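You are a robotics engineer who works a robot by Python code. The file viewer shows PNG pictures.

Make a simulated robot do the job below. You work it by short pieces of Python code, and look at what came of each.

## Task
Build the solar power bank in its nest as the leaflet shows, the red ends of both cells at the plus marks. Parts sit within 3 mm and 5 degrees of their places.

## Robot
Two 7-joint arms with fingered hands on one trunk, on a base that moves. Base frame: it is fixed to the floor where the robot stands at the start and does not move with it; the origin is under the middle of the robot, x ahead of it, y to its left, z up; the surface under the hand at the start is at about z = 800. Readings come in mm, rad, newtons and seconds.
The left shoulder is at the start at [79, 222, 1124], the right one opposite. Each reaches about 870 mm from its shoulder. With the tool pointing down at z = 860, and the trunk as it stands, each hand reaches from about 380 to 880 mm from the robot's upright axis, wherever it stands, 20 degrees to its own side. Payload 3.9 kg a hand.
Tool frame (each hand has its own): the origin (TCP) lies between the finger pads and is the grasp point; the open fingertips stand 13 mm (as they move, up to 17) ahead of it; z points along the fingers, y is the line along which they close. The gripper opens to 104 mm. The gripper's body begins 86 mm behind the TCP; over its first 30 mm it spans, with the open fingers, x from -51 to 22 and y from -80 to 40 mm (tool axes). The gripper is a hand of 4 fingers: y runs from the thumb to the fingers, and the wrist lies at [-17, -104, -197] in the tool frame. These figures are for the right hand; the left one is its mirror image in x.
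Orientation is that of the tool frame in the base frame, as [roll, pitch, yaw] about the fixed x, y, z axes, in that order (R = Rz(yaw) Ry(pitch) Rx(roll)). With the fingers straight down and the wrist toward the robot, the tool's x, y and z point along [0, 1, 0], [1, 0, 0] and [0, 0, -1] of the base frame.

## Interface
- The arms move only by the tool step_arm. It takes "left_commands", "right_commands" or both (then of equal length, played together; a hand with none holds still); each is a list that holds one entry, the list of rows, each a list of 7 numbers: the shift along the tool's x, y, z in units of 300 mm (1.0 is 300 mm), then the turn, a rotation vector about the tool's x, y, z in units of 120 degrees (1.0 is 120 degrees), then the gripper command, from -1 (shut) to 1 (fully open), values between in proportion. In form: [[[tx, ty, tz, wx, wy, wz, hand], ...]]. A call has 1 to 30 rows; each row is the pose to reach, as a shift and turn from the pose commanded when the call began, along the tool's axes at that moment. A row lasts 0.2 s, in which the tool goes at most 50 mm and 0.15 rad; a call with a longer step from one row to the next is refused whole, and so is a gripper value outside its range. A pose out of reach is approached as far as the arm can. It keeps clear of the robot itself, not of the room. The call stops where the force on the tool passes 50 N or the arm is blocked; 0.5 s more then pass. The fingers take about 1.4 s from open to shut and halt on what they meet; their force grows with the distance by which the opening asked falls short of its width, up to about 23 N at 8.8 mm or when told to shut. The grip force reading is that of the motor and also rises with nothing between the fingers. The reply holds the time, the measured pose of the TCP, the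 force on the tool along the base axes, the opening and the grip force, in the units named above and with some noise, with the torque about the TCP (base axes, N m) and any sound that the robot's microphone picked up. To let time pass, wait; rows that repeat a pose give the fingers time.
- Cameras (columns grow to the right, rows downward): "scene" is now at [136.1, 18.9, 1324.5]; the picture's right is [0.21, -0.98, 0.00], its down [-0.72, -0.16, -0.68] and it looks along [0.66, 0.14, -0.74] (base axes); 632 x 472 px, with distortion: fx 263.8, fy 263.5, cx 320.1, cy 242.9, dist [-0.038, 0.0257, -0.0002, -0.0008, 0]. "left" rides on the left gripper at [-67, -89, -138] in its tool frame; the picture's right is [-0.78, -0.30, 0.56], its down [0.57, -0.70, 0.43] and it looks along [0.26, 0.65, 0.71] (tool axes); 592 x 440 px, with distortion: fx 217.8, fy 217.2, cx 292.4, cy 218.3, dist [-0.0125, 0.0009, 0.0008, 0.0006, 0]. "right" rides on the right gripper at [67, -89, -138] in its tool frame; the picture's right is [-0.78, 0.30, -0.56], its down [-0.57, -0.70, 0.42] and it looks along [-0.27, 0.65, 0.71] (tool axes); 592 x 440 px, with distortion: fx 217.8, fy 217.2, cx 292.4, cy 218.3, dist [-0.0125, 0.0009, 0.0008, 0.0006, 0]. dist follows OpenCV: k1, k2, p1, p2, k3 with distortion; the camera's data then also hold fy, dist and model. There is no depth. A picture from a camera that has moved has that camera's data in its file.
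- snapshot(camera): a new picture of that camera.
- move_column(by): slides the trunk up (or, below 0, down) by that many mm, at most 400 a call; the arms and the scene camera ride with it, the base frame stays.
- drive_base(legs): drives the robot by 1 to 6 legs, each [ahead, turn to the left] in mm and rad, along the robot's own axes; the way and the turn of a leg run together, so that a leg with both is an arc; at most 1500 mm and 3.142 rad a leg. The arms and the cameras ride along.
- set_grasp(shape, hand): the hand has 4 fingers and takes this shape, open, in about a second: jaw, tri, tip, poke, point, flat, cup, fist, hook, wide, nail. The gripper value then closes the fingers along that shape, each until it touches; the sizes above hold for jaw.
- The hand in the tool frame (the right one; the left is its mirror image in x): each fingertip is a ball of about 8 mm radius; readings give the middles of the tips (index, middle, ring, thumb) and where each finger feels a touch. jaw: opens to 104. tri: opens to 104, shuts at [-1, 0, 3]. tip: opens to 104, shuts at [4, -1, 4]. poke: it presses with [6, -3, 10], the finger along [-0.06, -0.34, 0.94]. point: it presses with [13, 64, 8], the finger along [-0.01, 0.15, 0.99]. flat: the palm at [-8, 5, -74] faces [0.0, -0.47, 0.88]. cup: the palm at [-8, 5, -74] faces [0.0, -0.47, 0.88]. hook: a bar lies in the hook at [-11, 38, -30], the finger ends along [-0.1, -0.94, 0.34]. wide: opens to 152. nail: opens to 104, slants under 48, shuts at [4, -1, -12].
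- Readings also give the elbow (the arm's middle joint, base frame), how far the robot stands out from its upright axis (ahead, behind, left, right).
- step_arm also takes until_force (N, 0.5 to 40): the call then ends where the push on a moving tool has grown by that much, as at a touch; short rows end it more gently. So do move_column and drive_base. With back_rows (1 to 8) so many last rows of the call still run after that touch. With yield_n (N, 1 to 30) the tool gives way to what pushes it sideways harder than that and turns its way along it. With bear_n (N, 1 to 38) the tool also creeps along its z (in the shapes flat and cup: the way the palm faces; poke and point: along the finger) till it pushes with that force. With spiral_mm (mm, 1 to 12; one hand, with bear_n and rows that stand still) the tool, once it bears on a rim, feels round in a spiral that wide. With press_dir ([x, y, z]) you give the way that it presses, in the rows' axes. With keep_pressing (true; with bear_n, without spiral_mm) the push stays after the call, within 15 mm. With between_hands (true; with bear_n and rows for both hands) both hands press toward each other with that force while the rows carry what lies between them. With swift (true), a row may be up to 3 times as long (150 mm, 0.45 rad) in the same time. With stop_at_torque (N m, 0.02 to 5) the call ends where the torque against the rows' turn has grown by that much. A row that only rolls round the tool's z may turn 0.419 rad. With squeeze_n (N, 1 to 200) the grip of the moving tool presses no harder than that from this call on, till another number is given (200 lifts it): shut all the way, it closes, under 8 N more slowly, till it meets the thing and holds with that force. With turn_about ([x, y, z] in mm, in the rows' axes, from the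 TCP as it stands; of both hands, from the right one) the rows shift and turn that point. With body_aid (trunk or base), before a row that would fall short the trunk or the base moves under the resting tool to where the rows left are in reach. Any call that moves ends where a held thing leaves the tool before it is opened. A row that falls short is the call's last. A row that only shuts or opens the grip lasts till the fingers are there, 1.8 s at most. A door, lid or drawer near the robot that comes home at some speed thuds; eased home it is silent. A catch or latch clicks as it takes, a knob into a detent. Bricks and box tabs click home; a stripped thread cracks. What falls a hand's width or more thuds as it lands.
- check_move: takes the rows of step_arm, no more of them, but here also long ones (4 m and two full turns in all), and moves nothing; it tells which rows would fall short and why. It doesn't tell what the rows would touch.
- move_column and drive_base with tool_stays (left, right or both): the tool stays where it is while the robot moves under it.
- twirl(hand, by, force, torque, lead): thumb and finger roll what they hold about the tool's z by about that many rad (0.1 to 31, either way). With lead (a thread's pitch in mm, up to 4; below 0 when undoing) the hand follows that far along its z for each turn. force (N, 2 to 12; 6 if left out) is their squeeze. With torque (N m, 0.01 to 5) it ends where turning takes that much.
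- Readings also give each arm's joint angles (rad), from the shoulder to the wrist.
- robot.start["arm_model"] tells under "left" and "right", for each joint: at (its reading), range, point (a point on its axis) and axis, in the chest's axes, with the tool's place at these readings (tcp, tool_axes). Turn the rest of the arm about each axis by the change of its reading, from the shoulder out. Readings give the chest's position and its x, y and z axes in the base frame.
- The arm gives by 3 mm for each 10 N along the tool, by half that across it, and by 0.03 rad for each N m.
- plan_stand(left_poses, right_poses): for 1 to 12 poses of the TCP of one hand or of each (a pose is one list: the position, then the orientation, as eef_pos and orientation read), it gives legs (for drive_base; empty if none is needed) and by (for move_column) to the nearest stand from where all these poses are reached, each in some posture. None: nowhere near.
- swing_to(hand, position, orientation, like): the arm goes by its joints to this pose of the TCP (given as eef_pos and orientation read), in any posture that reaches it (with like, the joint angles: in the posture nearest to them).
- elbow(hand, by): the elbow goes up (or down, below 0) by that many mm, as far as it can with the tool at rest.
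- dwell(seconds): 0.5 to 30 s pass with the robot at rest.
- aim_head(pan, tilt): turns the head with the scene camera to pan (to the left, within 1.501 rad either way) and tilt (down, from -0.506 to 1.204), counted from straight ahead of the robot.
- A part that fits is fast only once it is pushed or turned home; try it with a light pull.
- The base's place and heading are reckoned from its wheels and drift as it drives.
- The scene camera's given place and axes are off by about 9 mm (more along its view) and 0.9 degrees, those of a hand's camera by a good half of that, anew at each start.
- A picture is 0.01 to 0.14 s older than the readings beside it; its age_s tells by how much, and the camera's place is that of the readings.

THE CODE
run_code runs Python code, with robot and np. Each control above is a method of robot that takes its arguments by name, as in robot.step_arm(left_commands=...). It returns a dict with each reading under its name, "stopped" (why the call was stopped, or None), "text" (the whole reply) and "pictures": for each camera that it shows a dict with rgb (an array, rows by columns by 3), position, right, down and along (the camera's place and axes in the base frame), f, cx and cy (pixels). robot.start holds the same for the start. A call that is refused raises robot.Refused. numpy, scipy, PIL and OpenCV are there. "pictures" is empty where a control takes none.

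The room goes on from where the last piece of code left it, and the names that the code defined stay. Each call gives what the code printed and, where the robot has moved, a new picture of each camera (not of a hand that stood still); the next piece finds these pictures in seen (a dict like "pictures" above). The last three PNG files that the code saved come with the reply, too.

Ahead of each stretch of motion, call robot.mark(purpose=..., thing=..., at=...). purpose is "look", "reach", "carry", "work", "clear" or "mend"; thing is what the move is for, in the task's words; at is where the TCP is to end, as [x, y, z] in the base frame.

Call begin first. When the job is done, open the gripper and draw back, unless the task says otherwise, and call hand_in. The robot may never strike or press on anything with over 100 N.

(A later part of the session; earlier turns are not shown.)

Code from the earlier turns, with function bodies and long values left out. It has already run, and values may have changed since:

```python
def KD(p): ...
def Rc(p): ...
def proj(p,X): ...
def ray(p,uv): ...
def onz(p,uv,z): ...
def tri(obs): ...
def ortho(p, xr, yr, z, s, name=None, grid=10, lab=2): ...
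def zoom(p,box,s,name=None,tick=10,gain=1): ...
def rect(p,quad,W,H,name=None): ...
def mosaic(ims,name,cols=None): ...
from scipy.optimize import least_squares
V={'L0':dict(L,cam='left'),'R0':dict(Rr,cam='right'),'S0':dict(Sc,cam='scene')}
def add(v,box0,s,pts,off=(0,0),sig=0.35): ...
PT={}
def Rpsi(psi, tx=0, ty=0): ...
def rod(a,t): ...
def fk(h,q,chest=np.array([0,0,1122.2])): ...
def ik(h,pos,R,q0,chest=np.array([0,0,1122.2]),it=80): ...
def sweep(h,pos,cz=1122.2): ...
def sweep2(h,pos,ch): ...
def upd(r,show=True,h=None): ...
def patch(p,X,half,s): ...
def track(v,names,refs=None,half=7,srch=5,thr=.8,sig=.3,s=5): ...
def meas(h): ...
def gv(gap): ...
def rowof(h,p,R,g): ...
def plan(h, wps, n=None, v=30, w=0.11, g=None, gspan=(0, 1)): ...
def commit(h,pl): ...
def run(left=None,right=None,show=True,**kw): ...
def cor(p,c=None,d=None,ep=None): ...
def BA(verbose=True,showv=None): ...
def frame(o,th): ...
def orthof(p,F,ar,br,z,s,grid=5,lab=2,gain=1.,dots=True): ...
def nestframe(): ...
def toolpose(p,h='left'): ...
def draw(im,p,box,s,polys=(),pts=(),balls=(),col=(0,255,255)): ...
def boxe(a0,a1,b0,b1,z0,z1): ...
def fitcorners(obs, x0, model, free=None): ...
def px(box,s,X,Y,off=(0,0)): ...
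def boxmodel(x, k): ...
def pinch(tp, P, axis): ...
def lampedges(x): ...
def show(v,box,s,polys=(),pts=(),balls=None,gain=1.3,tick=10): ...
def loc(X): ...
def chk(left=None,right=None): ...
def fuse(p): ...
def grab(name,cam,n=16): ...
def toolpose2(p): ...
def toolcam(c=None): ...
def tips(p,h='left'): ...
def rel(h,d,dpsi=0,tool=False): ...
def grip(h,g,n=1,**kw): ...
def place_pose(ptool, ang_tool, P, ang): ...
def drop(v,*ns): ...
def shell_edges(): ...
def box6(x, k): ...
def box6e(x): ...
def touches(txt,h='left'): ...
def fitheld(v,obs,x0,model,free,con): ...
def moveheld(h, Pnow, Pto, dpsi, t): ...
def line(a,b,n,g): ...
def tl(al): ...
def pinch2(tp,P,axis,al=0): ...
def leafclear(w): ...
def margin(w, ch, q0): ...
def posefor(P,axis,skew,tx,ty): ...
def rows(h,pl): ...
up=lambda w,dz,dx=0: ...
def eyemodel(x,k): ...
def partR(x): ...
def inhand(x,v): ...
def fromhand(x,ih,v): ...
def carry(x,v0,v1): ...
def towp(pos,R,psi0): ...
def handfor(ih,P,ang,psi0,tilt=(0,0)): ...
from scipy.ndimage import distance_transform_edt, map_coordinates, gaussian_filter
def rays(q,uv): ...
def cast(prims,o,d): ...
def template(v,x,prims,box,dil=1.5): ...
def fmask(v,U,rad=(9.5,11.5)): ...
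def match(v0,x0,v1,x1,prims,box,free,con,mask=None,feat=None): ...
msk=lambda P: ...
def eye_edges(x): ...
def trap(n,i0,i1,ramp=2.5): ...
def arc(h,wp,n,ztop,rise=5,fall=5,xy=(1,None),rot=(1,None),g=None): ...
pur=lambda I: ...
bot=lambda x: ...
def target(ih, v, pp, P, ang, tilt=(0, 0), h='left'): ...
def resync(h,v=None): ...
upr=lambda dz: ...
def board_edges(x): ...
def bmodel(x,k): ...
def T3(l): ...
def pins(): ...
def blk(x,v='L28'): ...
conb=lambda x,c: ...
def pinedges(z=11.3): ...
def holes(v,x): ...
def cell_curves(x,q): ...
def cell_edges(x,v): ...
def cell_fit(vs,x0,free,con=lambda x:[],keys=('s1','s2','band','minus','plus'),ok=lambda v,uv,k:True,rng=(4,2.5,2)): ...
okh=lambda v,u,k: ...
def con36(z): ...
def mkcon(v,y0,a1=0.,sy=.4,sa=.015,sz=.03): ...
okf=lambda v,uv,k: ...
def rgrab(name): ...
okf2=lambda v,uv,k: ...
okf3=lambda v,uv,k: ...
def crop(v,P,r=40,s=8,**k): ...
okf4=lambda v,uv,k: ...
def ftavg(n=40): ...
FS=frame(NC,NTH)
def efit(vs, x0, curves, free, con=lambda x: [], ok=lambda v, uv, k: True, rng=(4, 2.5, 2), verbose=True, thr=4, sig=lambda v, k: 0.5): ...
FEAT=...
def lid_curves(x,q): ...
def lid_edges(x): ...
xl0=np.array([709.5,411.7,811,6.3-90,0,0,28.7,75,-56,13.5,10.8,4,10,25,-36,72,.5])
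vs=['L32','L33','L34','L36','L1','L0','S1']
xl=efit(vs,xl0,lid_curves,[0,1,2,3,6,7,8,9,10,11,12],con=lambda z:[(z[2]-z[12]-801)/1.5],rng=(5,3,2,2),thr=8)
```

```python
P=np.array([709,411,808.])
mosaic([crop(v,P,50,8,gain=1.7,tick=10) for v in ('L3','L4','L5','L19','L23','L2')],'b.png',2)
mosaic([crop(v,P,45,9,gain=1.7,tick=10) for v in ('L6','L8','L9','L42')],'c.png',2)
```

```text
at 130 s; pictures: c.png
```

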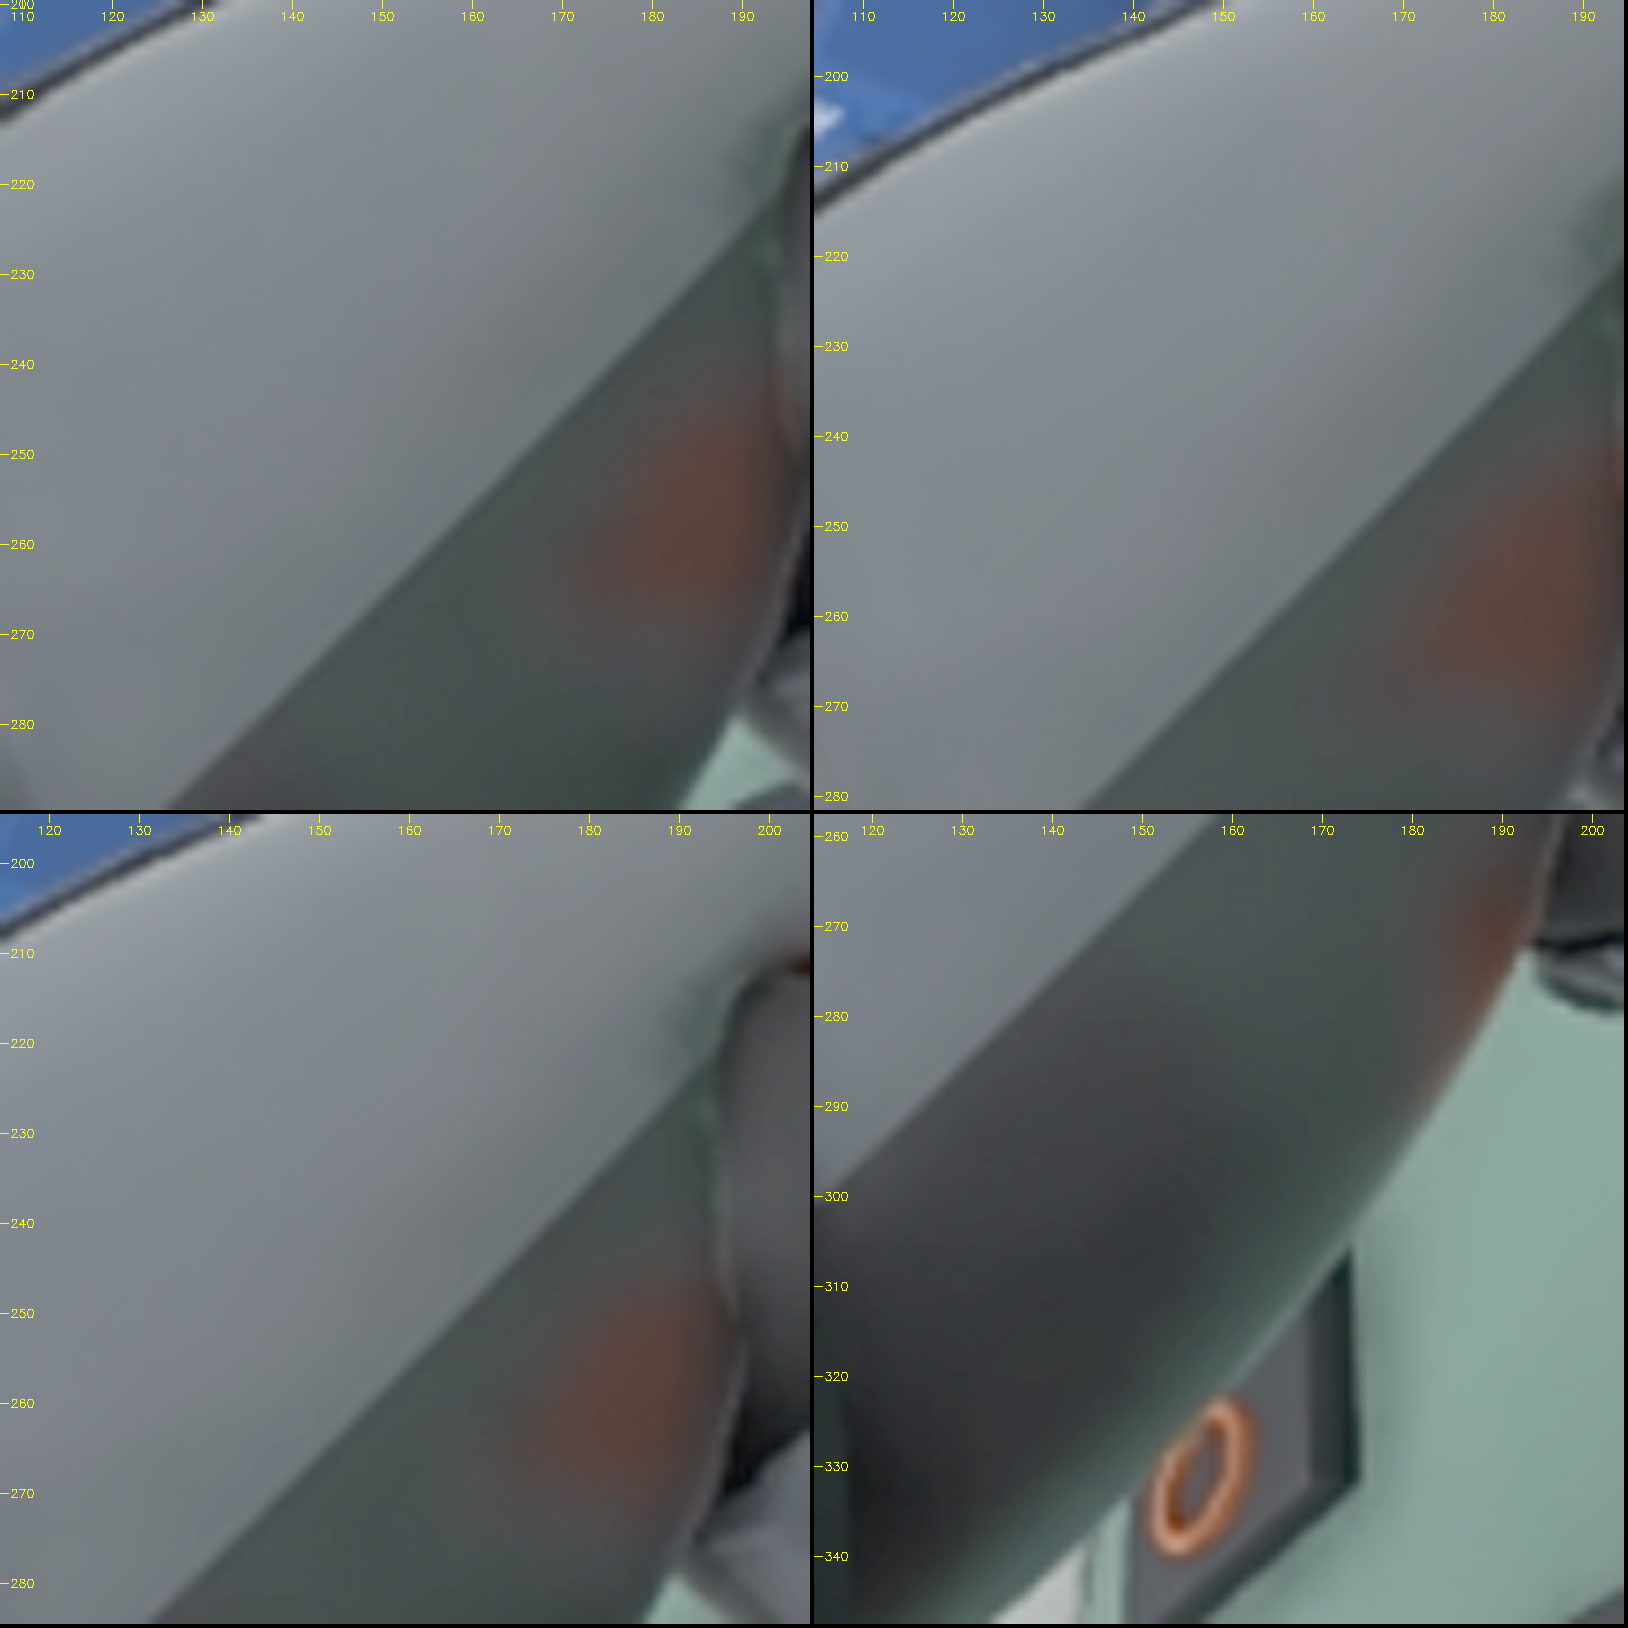

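```python
mosaic([crop(v,P,45,8,gain=1.7,tick=10) for v in ('L3','L4','L5','L19')],'a.png',2)
```

```text
at 130 s; pictures: a.png
```

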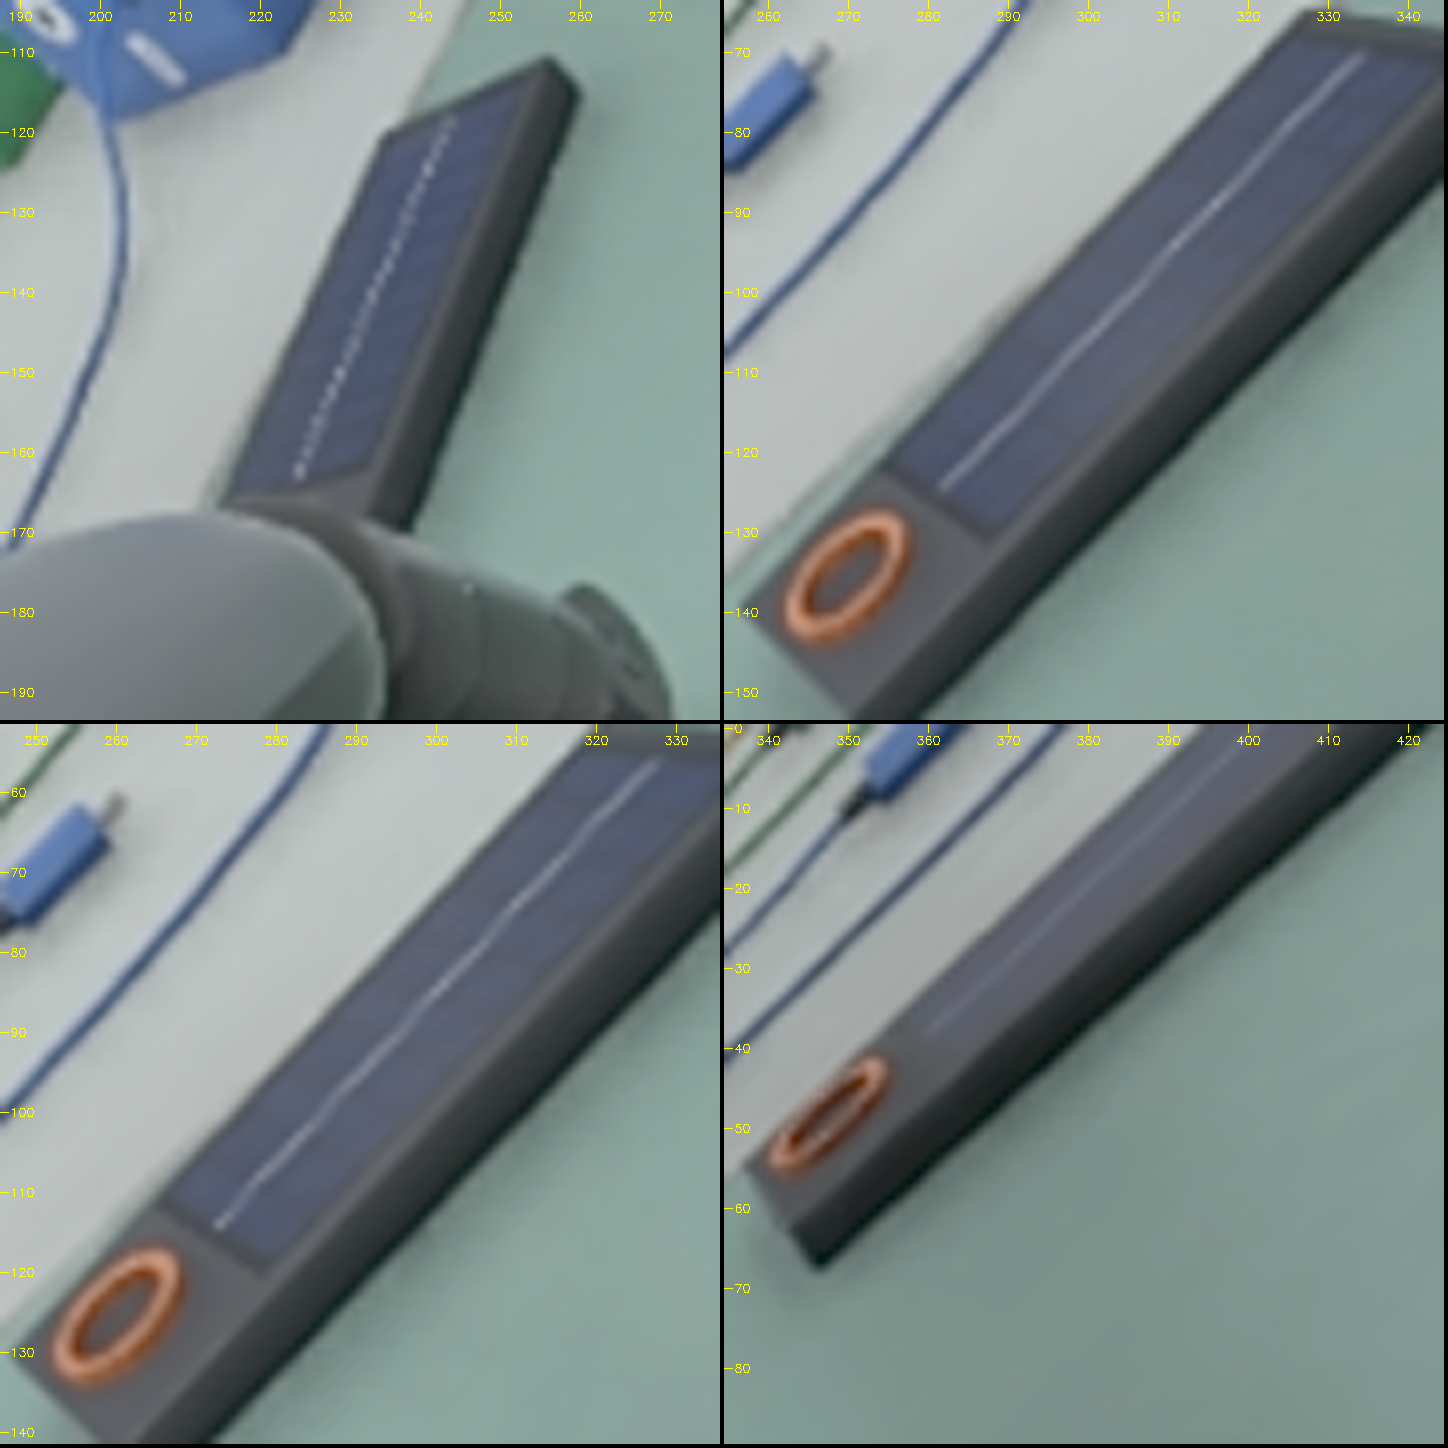

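```python
def lid_curves(x,q):
    Rp=partR(x); o=Rp.T@(q['position']-x[:3]); W,L,rb,Ro,Ri,hr,H,pa,pb0,pb1,ph=x[6:17]; C={}
    t=np.linspace(-1,1,25); t2=np.linspace(-1,1,11); E=lambda a,b,z:np.stack(np.broadcast_arrays(a,b,z),-1).astype(float)
    for s,nm in((1,'+'),(-1,'-')):
        z=-H if s*o[0]>W else 0.; C['a'+nm]=(E(s*W,t*(L-5),z),E(s*(W-2),t*(L-5),z),'dark')
        z=-H if s*o[1]>L else 0.; C['b'+nm]=(E(t2*(W-5),s*L,z),E(t2*(W-5),s*(L-2),z),'dark')
        if s*o[0]>W+.6*o[2]: C['t'+nm]=(E(s*W,t*(L-5),0),E(s*(W-2),t*(L-5),0),'lum')
    an=np.linspace(0,2*np.pi,37)[:-1]; ring=lambda r,z:E(r*np.cos(an),rb+r*np.sin(an),z)
    C['ro']=(ring(Ro,hr),ring(Ro-1,hr),'lum'); C['ri']=(ring(Ri,hr),ring(Ri+1,hr),'lum')
    bb=np.linspace(pb0+5,pb1-8,20); hw=x[17]*np.linalg.norm(o)/200
    C['l+']=(E(hw,bb,ph),E(hw-1,bb,ph),'lum'); C['l-']=(E(-hw,bb,ph),E(1-hw,bb,ph),'lum')
    C['p0']=(E(t2*(pa-3),pb0,ph),E(t2*(pa-3),pb0+1,ph),'darkR')
    return {k:(x[:3]+P@Rp.T,x[:3]+Pi@Rp.T,f) for k,(P,Pi,f) in C.items()}
xl0=np.array([709.5,411.3,812.5,-84.5,0,0,28.3,74,-55.5,12.9,10.4,3,12,25,-36.5,71,.3,1.])
vs=['L32','L33','L34','L36','L1','L0','L3','L4','L5','L19','L42']
def okl(v,u,k):
    if v=='L3': return u[1]<160
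    if v=='L42': return (u[0]-173)*.77+(u[1]-305)*.64>3
    if v in('L0','L1') and k in('l+','l-','ri','ro'): return False
    if v in('L19','L3','L4','L5') and k in('l+','l-','ri','ro'): return False
    return True
xl=efit(vs,xl0,lid_curves,[0,1,2,3,6,7,8,9,10,11,12,14,17],ok=okl,rng=(4,3,2,2),thr=6)
mosaic([crop(v,np.array([705,411,808.]),r,s,gain=1.7,tick=20,polys=lid_edges(xl)) for v,r,s in (('L32',110,3),('L5',66,5),('L1',45,8),('L3',45,8))],'a.png',2)
```

```text
efit [710.44, 411.68, 810.97, -84.66, 0.0, 0.0, 28.72, 74.46, -56.52, 12.93, 10.23, 4.62, 11.03, 25.0, -37.32, 71.0, 0.3, 0.86] 
   L32.a+:12/0.1 L32.a-:4/-0.2 L32.b-:11/0.3 L32.ro:36/-0.0 L32.ri:36/-0.0 L32.l+:2/0.8 L32.l-:2/-0.1 L32.p0:9/0.1 L33.a+:11/-0.4 L33.a-:3/0.0 L33.b-:11/0.4 L33.ro:36/0.0 L33.ri:36/-0.0 L33.l+:1/0.4 L33.p0:7/0.3 L34.a+:10/0.6 L34.a-:2/-1.2 L34.b-:11/-0.1 L34.ro:35/0.0 L34.ri:36/0.1 L34.p0:5/-0.1 L36.a+:9/0.3 L36.a-:2/-0.7 L36.b-:11/-1.2 L36.ro:34/0.0 L36.ri:36/-0.1 L1.a+:25/-0.0 L1.b+:11/-0.1 L1.a-:25/0.1 L1.b-:11/-0.0 L1.p0:7/-0.0 L0.a+:25/0.0 L0.b+:11/-0.0 L0.a-:25/0.0 L0.b-:11/0.1 L0.p0:9/-0.5 L3.a+:17/0.3 L3.b+:11/-0.1 L3.t+:17/0.1 L3.a-:16/-0.3 L3.l+:19/0.3 L3.l-:18/-0.9 L4.a+:25/0.3 L4.b+:11/-0.4 L4.t+:25/0.0 L4.a-:25/-0.3 L4.b-:11/0.2 L4.p0:10/-0.1 L5.a+:25/-0.6 L5.b+:11/0.6 L5.t+:25/-0.9 L5.a-:25/0.6 L5.b-:11/0.1 L5.p0:11/-0.4 L19.a+:19/-0.1 L19.t+:17/-0.1 L19.a-:16/0.1 L19.b-:11/-0.1 L42.a+:7/0.0 L42.t+:5/-0.3 L42.a-:3/-0.3 L42.b-:11/0.1 L42.ro:18/-0.8 L42.ri:18/-0.0
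at 130 s; pictures: a.png
```

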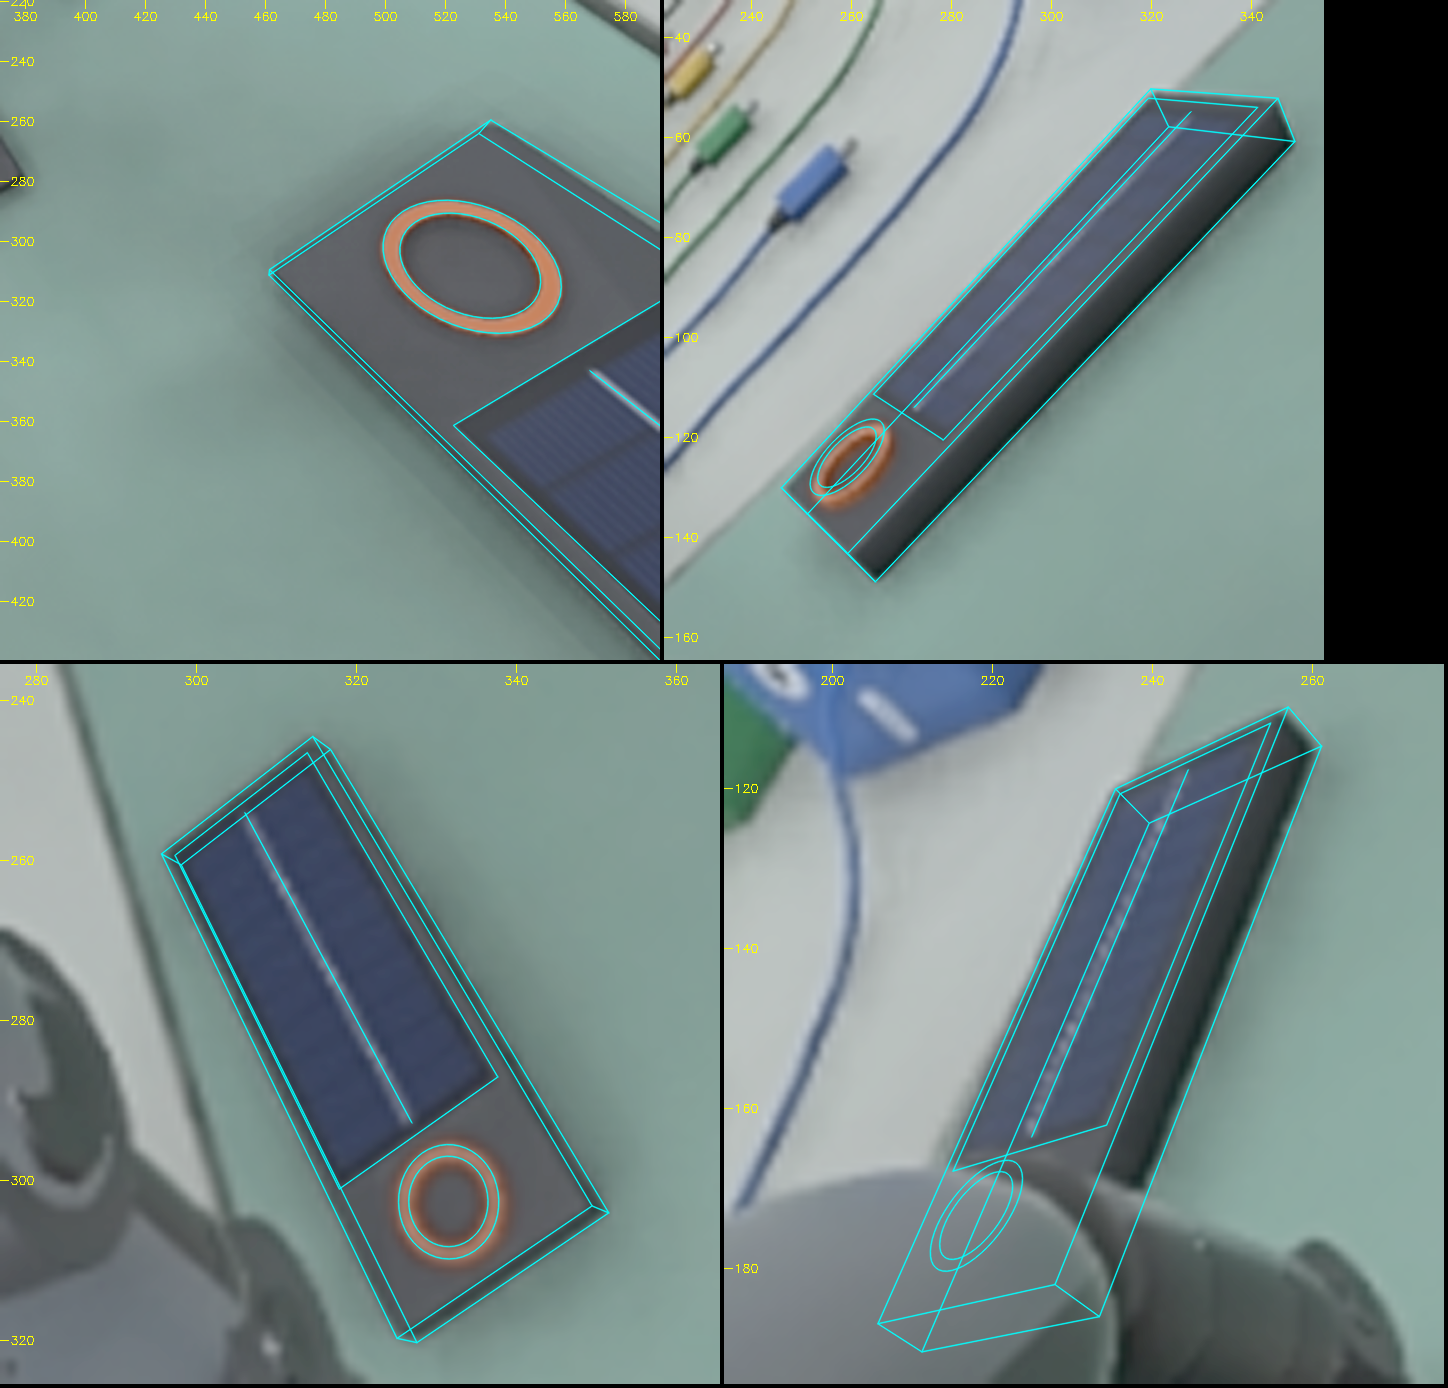

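```python
xl[11]=3.5
wl=np.array([xl[0],xl[1],813.5,xl[3],0,0])
robot.mark(purpose='reach',thing='lid',at=list(wl[:3]))
c=np.array(rel('left',[0,0,0])); print(c)
pl=arc('left',up(wl,28),17,872,rise=4,fall=6,xy=(1,16),rot=(1,16.5))
gs=np.clip((np.arange(17)-1.5)/7,0,1); pl=[(q,-1+(gv(74)+1)*a) for (q,_),a in zip(pl,gs)]
print(np.round([p[0][:4] for p in pl]).tolist())
if chk(pl):
    r=run(pl)
    print(r['left_fingertips'],r['chest position'])
    resync('left')
    grab('L51','left'); grab('S11','scene'); grab('R23','right')
    mosaic([show('L51',(200,130,460,380),5,polys=lid_edges(xl),tick=20)],'a.png',1)
    mosaic([crop('R23',FS((0,0,12)),60,7),crop('S11',FS((0,0,12)),50,8)],'b.png',2)
```

```text
[532.7  81.1 842.4  -2.6   0.    0. ]
max step mm 32 deg 6.3
[[533.0, 81.0, 846.0, -3.0], [535.0, 86.0, 857.0, -4.0], [543.0, 99.0, 868.0, -8.0], [555.0, 122.0, 872.0, -14.0], [570.0, 150.0, 872.0, -20.0], [585.0, 178.0, 872.0, -27.0], [599.0, 205.0, 872.0, -33.0], [614.0, 233.0, 872.0, -39.0], [629.0, 260.0, 872.0, -46.0], [644.0, 288.0, 872.0, -52.0], [659.0, 315.0, 872.0, -58.0], [673.0, 343.0, 870.0, -64.0], [688.0, 370.0, 863.0, -71.0], [701.0, 393.0, 857.0, -77.0], [708.0, 407.0, 850.0, -82.0], [710.0, 412.0, 844.0, -85.0], [710.0, 412.0, 842.0, -85.0]]
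['every row is in reach']
left t 134.9 pos [710.5, 411.5, 835.8] psi -84.8 z [-0.001 -0.003 -1.   ] F [0.5, 1.5, -0.5] T [-0.02, -0.02, -0.04] gap 74.6 gf 0.1 stop None
   | left joints allow a turn about the tool's z of: [0.175, -1.047]
   meas-cmd left [ 0.1 -0.2 -5.7] [-0.15  0.04 -0.18] tips [-10.8, 45.0, 4.3] [0.3, -46.4, 3.7] q [1.178, 1.063, -1.468, 0.784, 2.478, -1.318, -1.756]
[[-10.8, 45.0, 4.3], [11.7, 45.0, 4.3], [29.7, -7.2, -54.0], [0.3, -46.4, 3.7]] [110.5, 0.4, 1182.6]
at 135 s; pictures: scene, left, a.png, b.png
```

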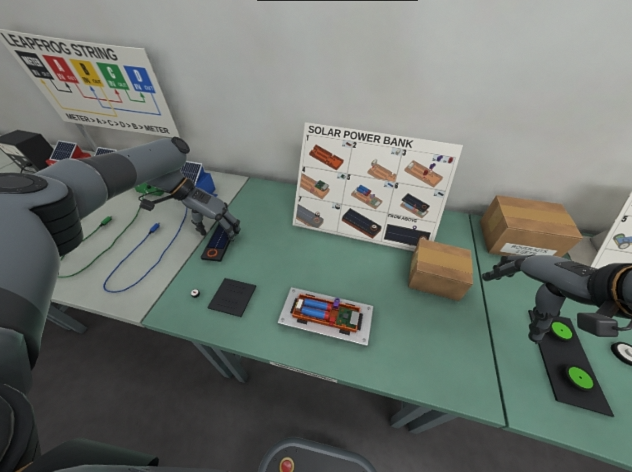

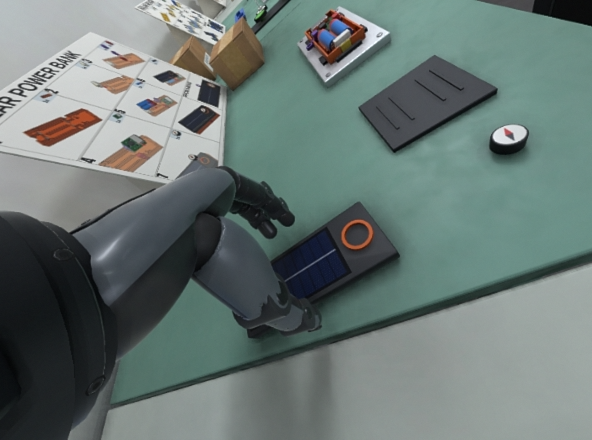

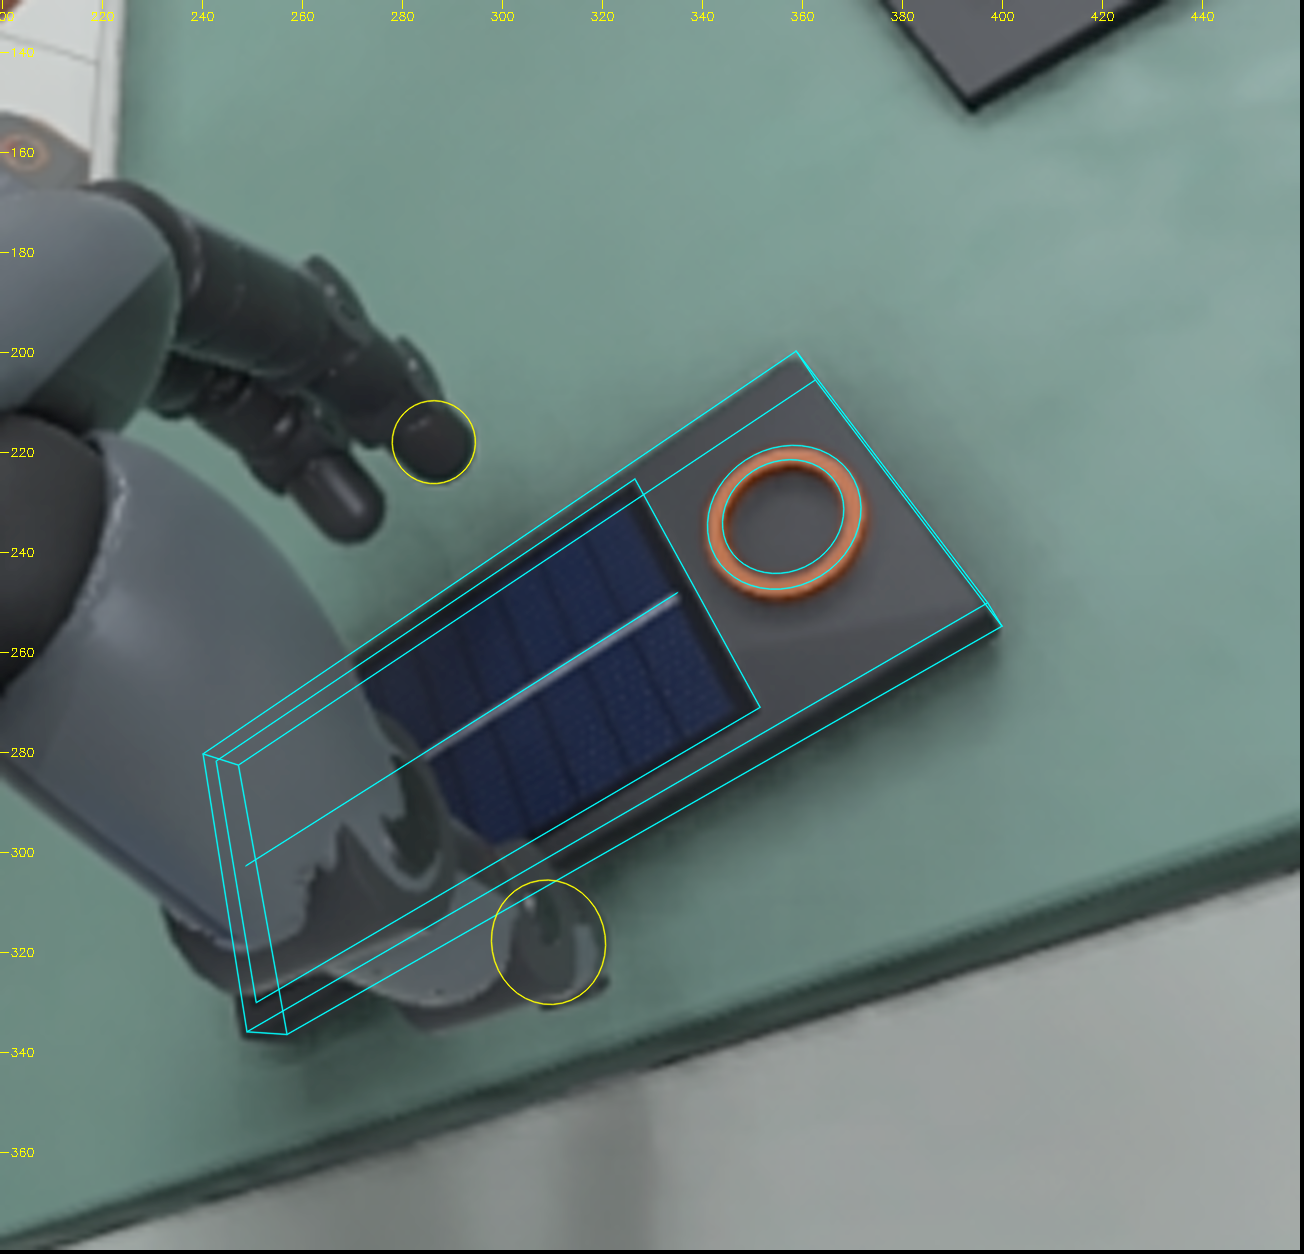

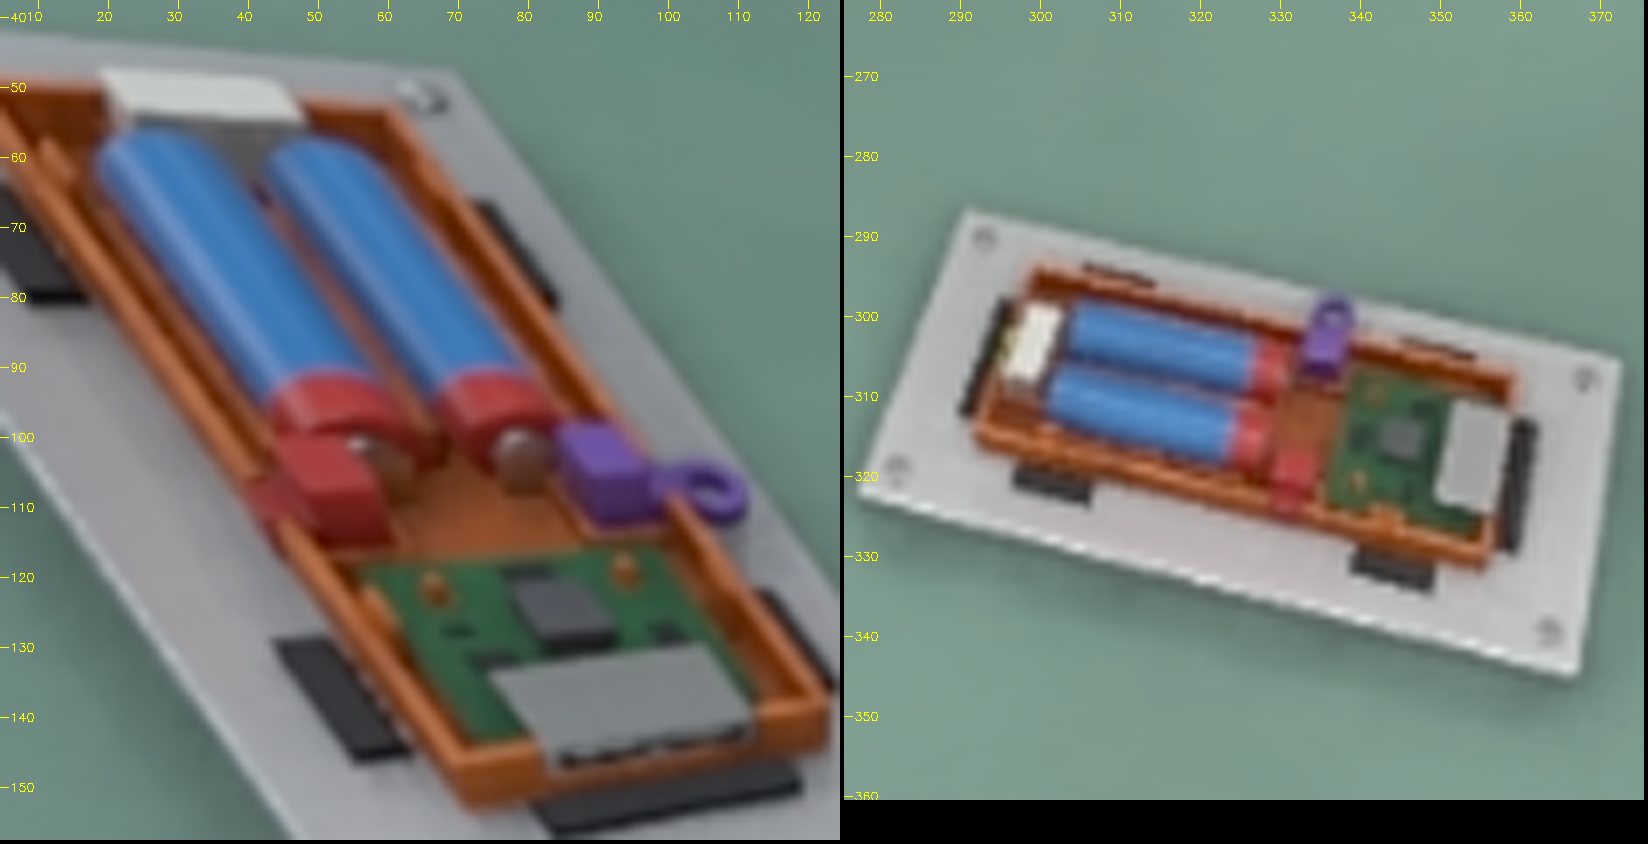

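```python
def okh(v,u,k):
    if v[0]!='L': return True
    return u[0]>322 if k in('a-','t-') else u[0]>296
x51=efit(['L51'],xl,lid_curves,[0,1,3],ok=okh,rng=(3,2,2),thr=6)
t,R=toolpose2(V['L51']); c=np.array(rel('left',[0,0,0])); print(t-c[:3],towp(t,R,-85))
w=c.copy(); w[:2]+=x51[:2]-Rpsi(x51[3])[:2,:2]@np.array([0,-.6])-t[:2]; w[3]+=x51[3]-towp(t,R,-85)[3]; w[2]=817-(t[2]-c[2]); print(w)
g=gv(70)
pl=[(c+(w-c)*np.array([f1,f1,f2,f1,1,1]),g) for f1,f2 in((.5,.2),(1,.5),(1,.8),(1,1))]+line(w,up(w,-6),5,g)
r=run(pl,until_force=2)
print(r['left_fingertips'])
grab('L52','left'); print(toolpose2(V['L52'])[0])
mosaic([show('L52',(230,160,420,340),7,polys=lid_edges(x51),tick=20)],'a.png',1)
```

```text
efit [710.65, 412.3, 810.97, -84.93, 0.0, 0.0, 28.72, 74.46, -56.52, 12.93, 10.23, 3.5, 11.03, 25.0, -37.32, 71.0, 0.3, 0.86] 
   L51.a+:12/-0.3 L51.a-:12/-0.3 L51.b-:11/-0.3 L51.ro:36/-0.2 L51.ri:36/0.1 L51.l+:9/-0.2 L51.l-:9/-0.0 L51.p0:11/0.2
[ 0.64423429  0.7897274  -0.43660821] [711.14423429 412.2897274  835.36339179 -84.84328204  -0.07399064  -0.05946504]
[710.06053727 410.90970213 817.43660821 -84.92569225  -0.14854806  -0.05729584]
left t 137.4 pos [711.9, 411.8, 811.2] psi -84.8 z [-0.001 -0.003 -1.   ] F [-0.6, 0.2, 1.0] T [-0.04, -0.02, 0.01] gap 70.3 gf 0.0 stop stopped in row 9 (left hand): the force on the tool changed by as much as was asked; the commanded pose now lies on the row's line, as far along as the tool got
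   | left_touch: [-, [10.8, 43.1, 12.9], -, -] | left joints allow a turn about the tool's z of: [0.175, -1.047] | stopped in row 9 (left hand): the force on the tool changed by as much as was asked; the commanded pose now lies on the row's line, as far along as the tool got
   meas-cmd left [0. 0. 0.] [0.   0.   0.08] tips [-10.6, 42.0, 4.0] [-0.1, -43.3, 2.5] q [1.138, 0.998, -1.438, 0.698, 2.461, -1.323, -1.792]
[[-10.6, 42.0, 4.0], [10.0, 42.9, 4.3], [29.7, -7.2, -54.0], [-0.1, -43.3, 2.5]]
[711.29348273 411.32754052 811.98741357]
at 137 s; pictures: scene, left, a.png
```

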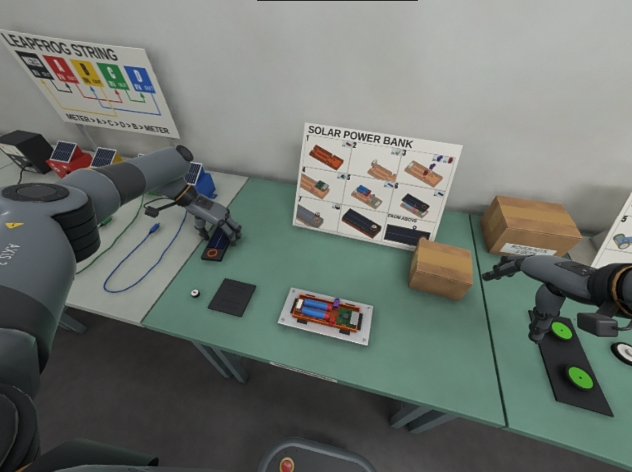

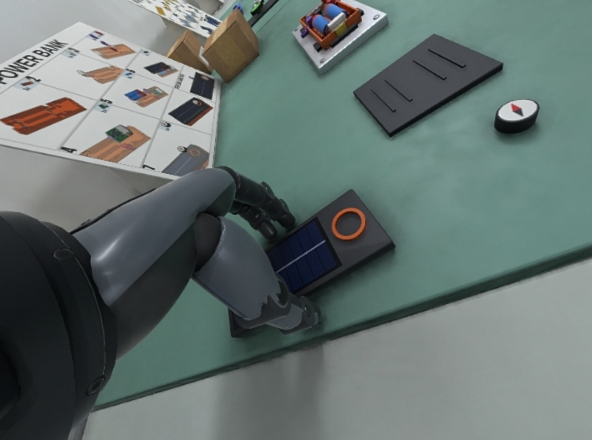

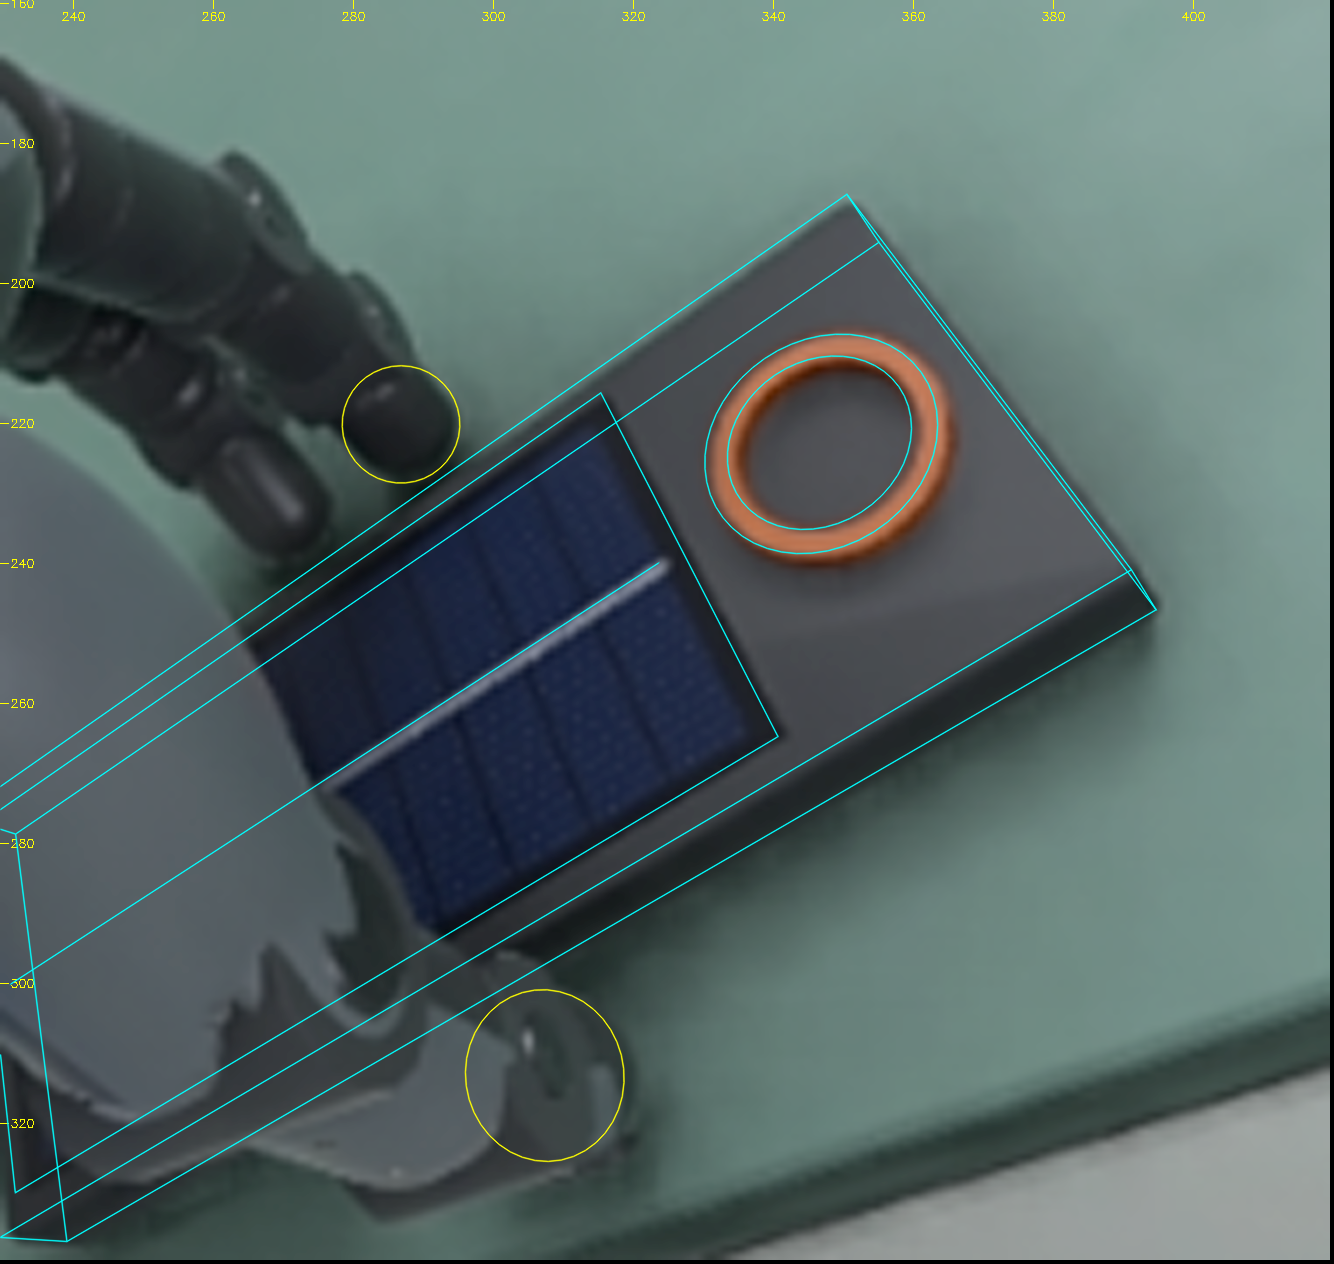

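```python
resync('left')
c=np.array(rel('left',[0,0,0]))
r=run([(c,-1),(c,-1)],squeeze_n=12)
print(r['left_fingertips'])
grab('L53','left')
ok=(not r['stopped']) and 50<r['left_finger_gap']<60
if ok:
    robot.mark(purpose='carry',thing='lid',at=list(FS((0.35,0,27))))
    r=run([(up(c,d),-1) for d in (1.5,5,11,18)])
    print(r['left_fingertips'])
    grab('L54','left')
    x53=efit(['L53'],x51,lid_curves,[0,1,2,3],ok=okh,rng=(3,2,2),thr=6)
    x54=carry(x53,'L53','L54')
    mosaic([show('L53',(230,160,420,340),4,polys=lid_edges(x53),tick=20),show('L54',(230,160,420,340),4,polys=lid_edges(x54),tick=20)],'a.png',2)
```

```text
left t 138.8 pos [712.0, 412.2, 811.2] psi -84.8 z [-0.002 -0.001 -1.   ] F [-0.1, 1.0, 2.3] T [-0.06, 0.04, -0.01] gap 53.0 gf 12.1 stop None
   | left_mean force: [0.04, -0.17, 0.97] | left_touch: [[-11.3, 30.6, 5.6], [11.4, 28.2, 4.3], -, [0.8, -30.1, 2.4]] | right_mean force: [0.0, 0.04, 0.12] | left joints allow a turn about the tool's z of: [0.175, -1.047]
   meas-cmd left [0.1 0.4 0. ] [0.11 0.07 0.06] tips [-10.1, 35.0, 3.8] [-0.5, -36.3, 1.9] q [1.14, 1.0, -1.44, 0.698, 2.461, -1.323, -1.791]
[[-10.1, 35.0, 3.8], [11.1, 33.8, 4.4], [29.4, -5.8, -56.1], [-0.5, -36.3, 1.9]]
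left t 140.1 pos [709.6, 409.4, 829.2] psi -84.9 z [ 0.    -0.001 -1.   ] F [0.0, 0.1, -0.4] T [0.0, -0.04, 0.01] gap 51.6 gf 12.1 stop None
   | left_touch: [[-10.6, 27.2, 4.1], [11.6, 27.9, 4.0], -, [-0.2, -31.2, 2.8]] | left joints allow a turn about the tool's z of: [0.175, -1.047]
   meas-cmd left [-2.3 -2.4  0. ] [ 0.12 -0.05 -0.06] tips [-10.7, 33.2, 4.2] [-0.1, -36.6, 3.0] q [1.159, 1.056, -1.442, 0.782, 2.457, -1.316, -1.752]
[[-10.7, 33.2, 4.2], [10.9, 33.6, 4.3], [30.2, -4.2, -63.7], [-0.1, -36.6, 3.0]]
efit [709.82, 413.23, 810.95, -84.73, 0.0, 0.0, 28.72, 74.46, -56.52, 12.93, 10.23, 3.5, 11.03, 25.0, -37.32, 71.0, 0.3, 0.86] 
   L53.a+:10/0.1 L53.a-:10/-0.0 L53.b-:11/-0.0 L53.ro:36/-0.1 L53.ri:36/-0.0 L53.l+:6/-0.3 L53.l-:6/-0.0 L53.p0:11/-0.1
at 140 s; pictures: scene, left, a.png
```

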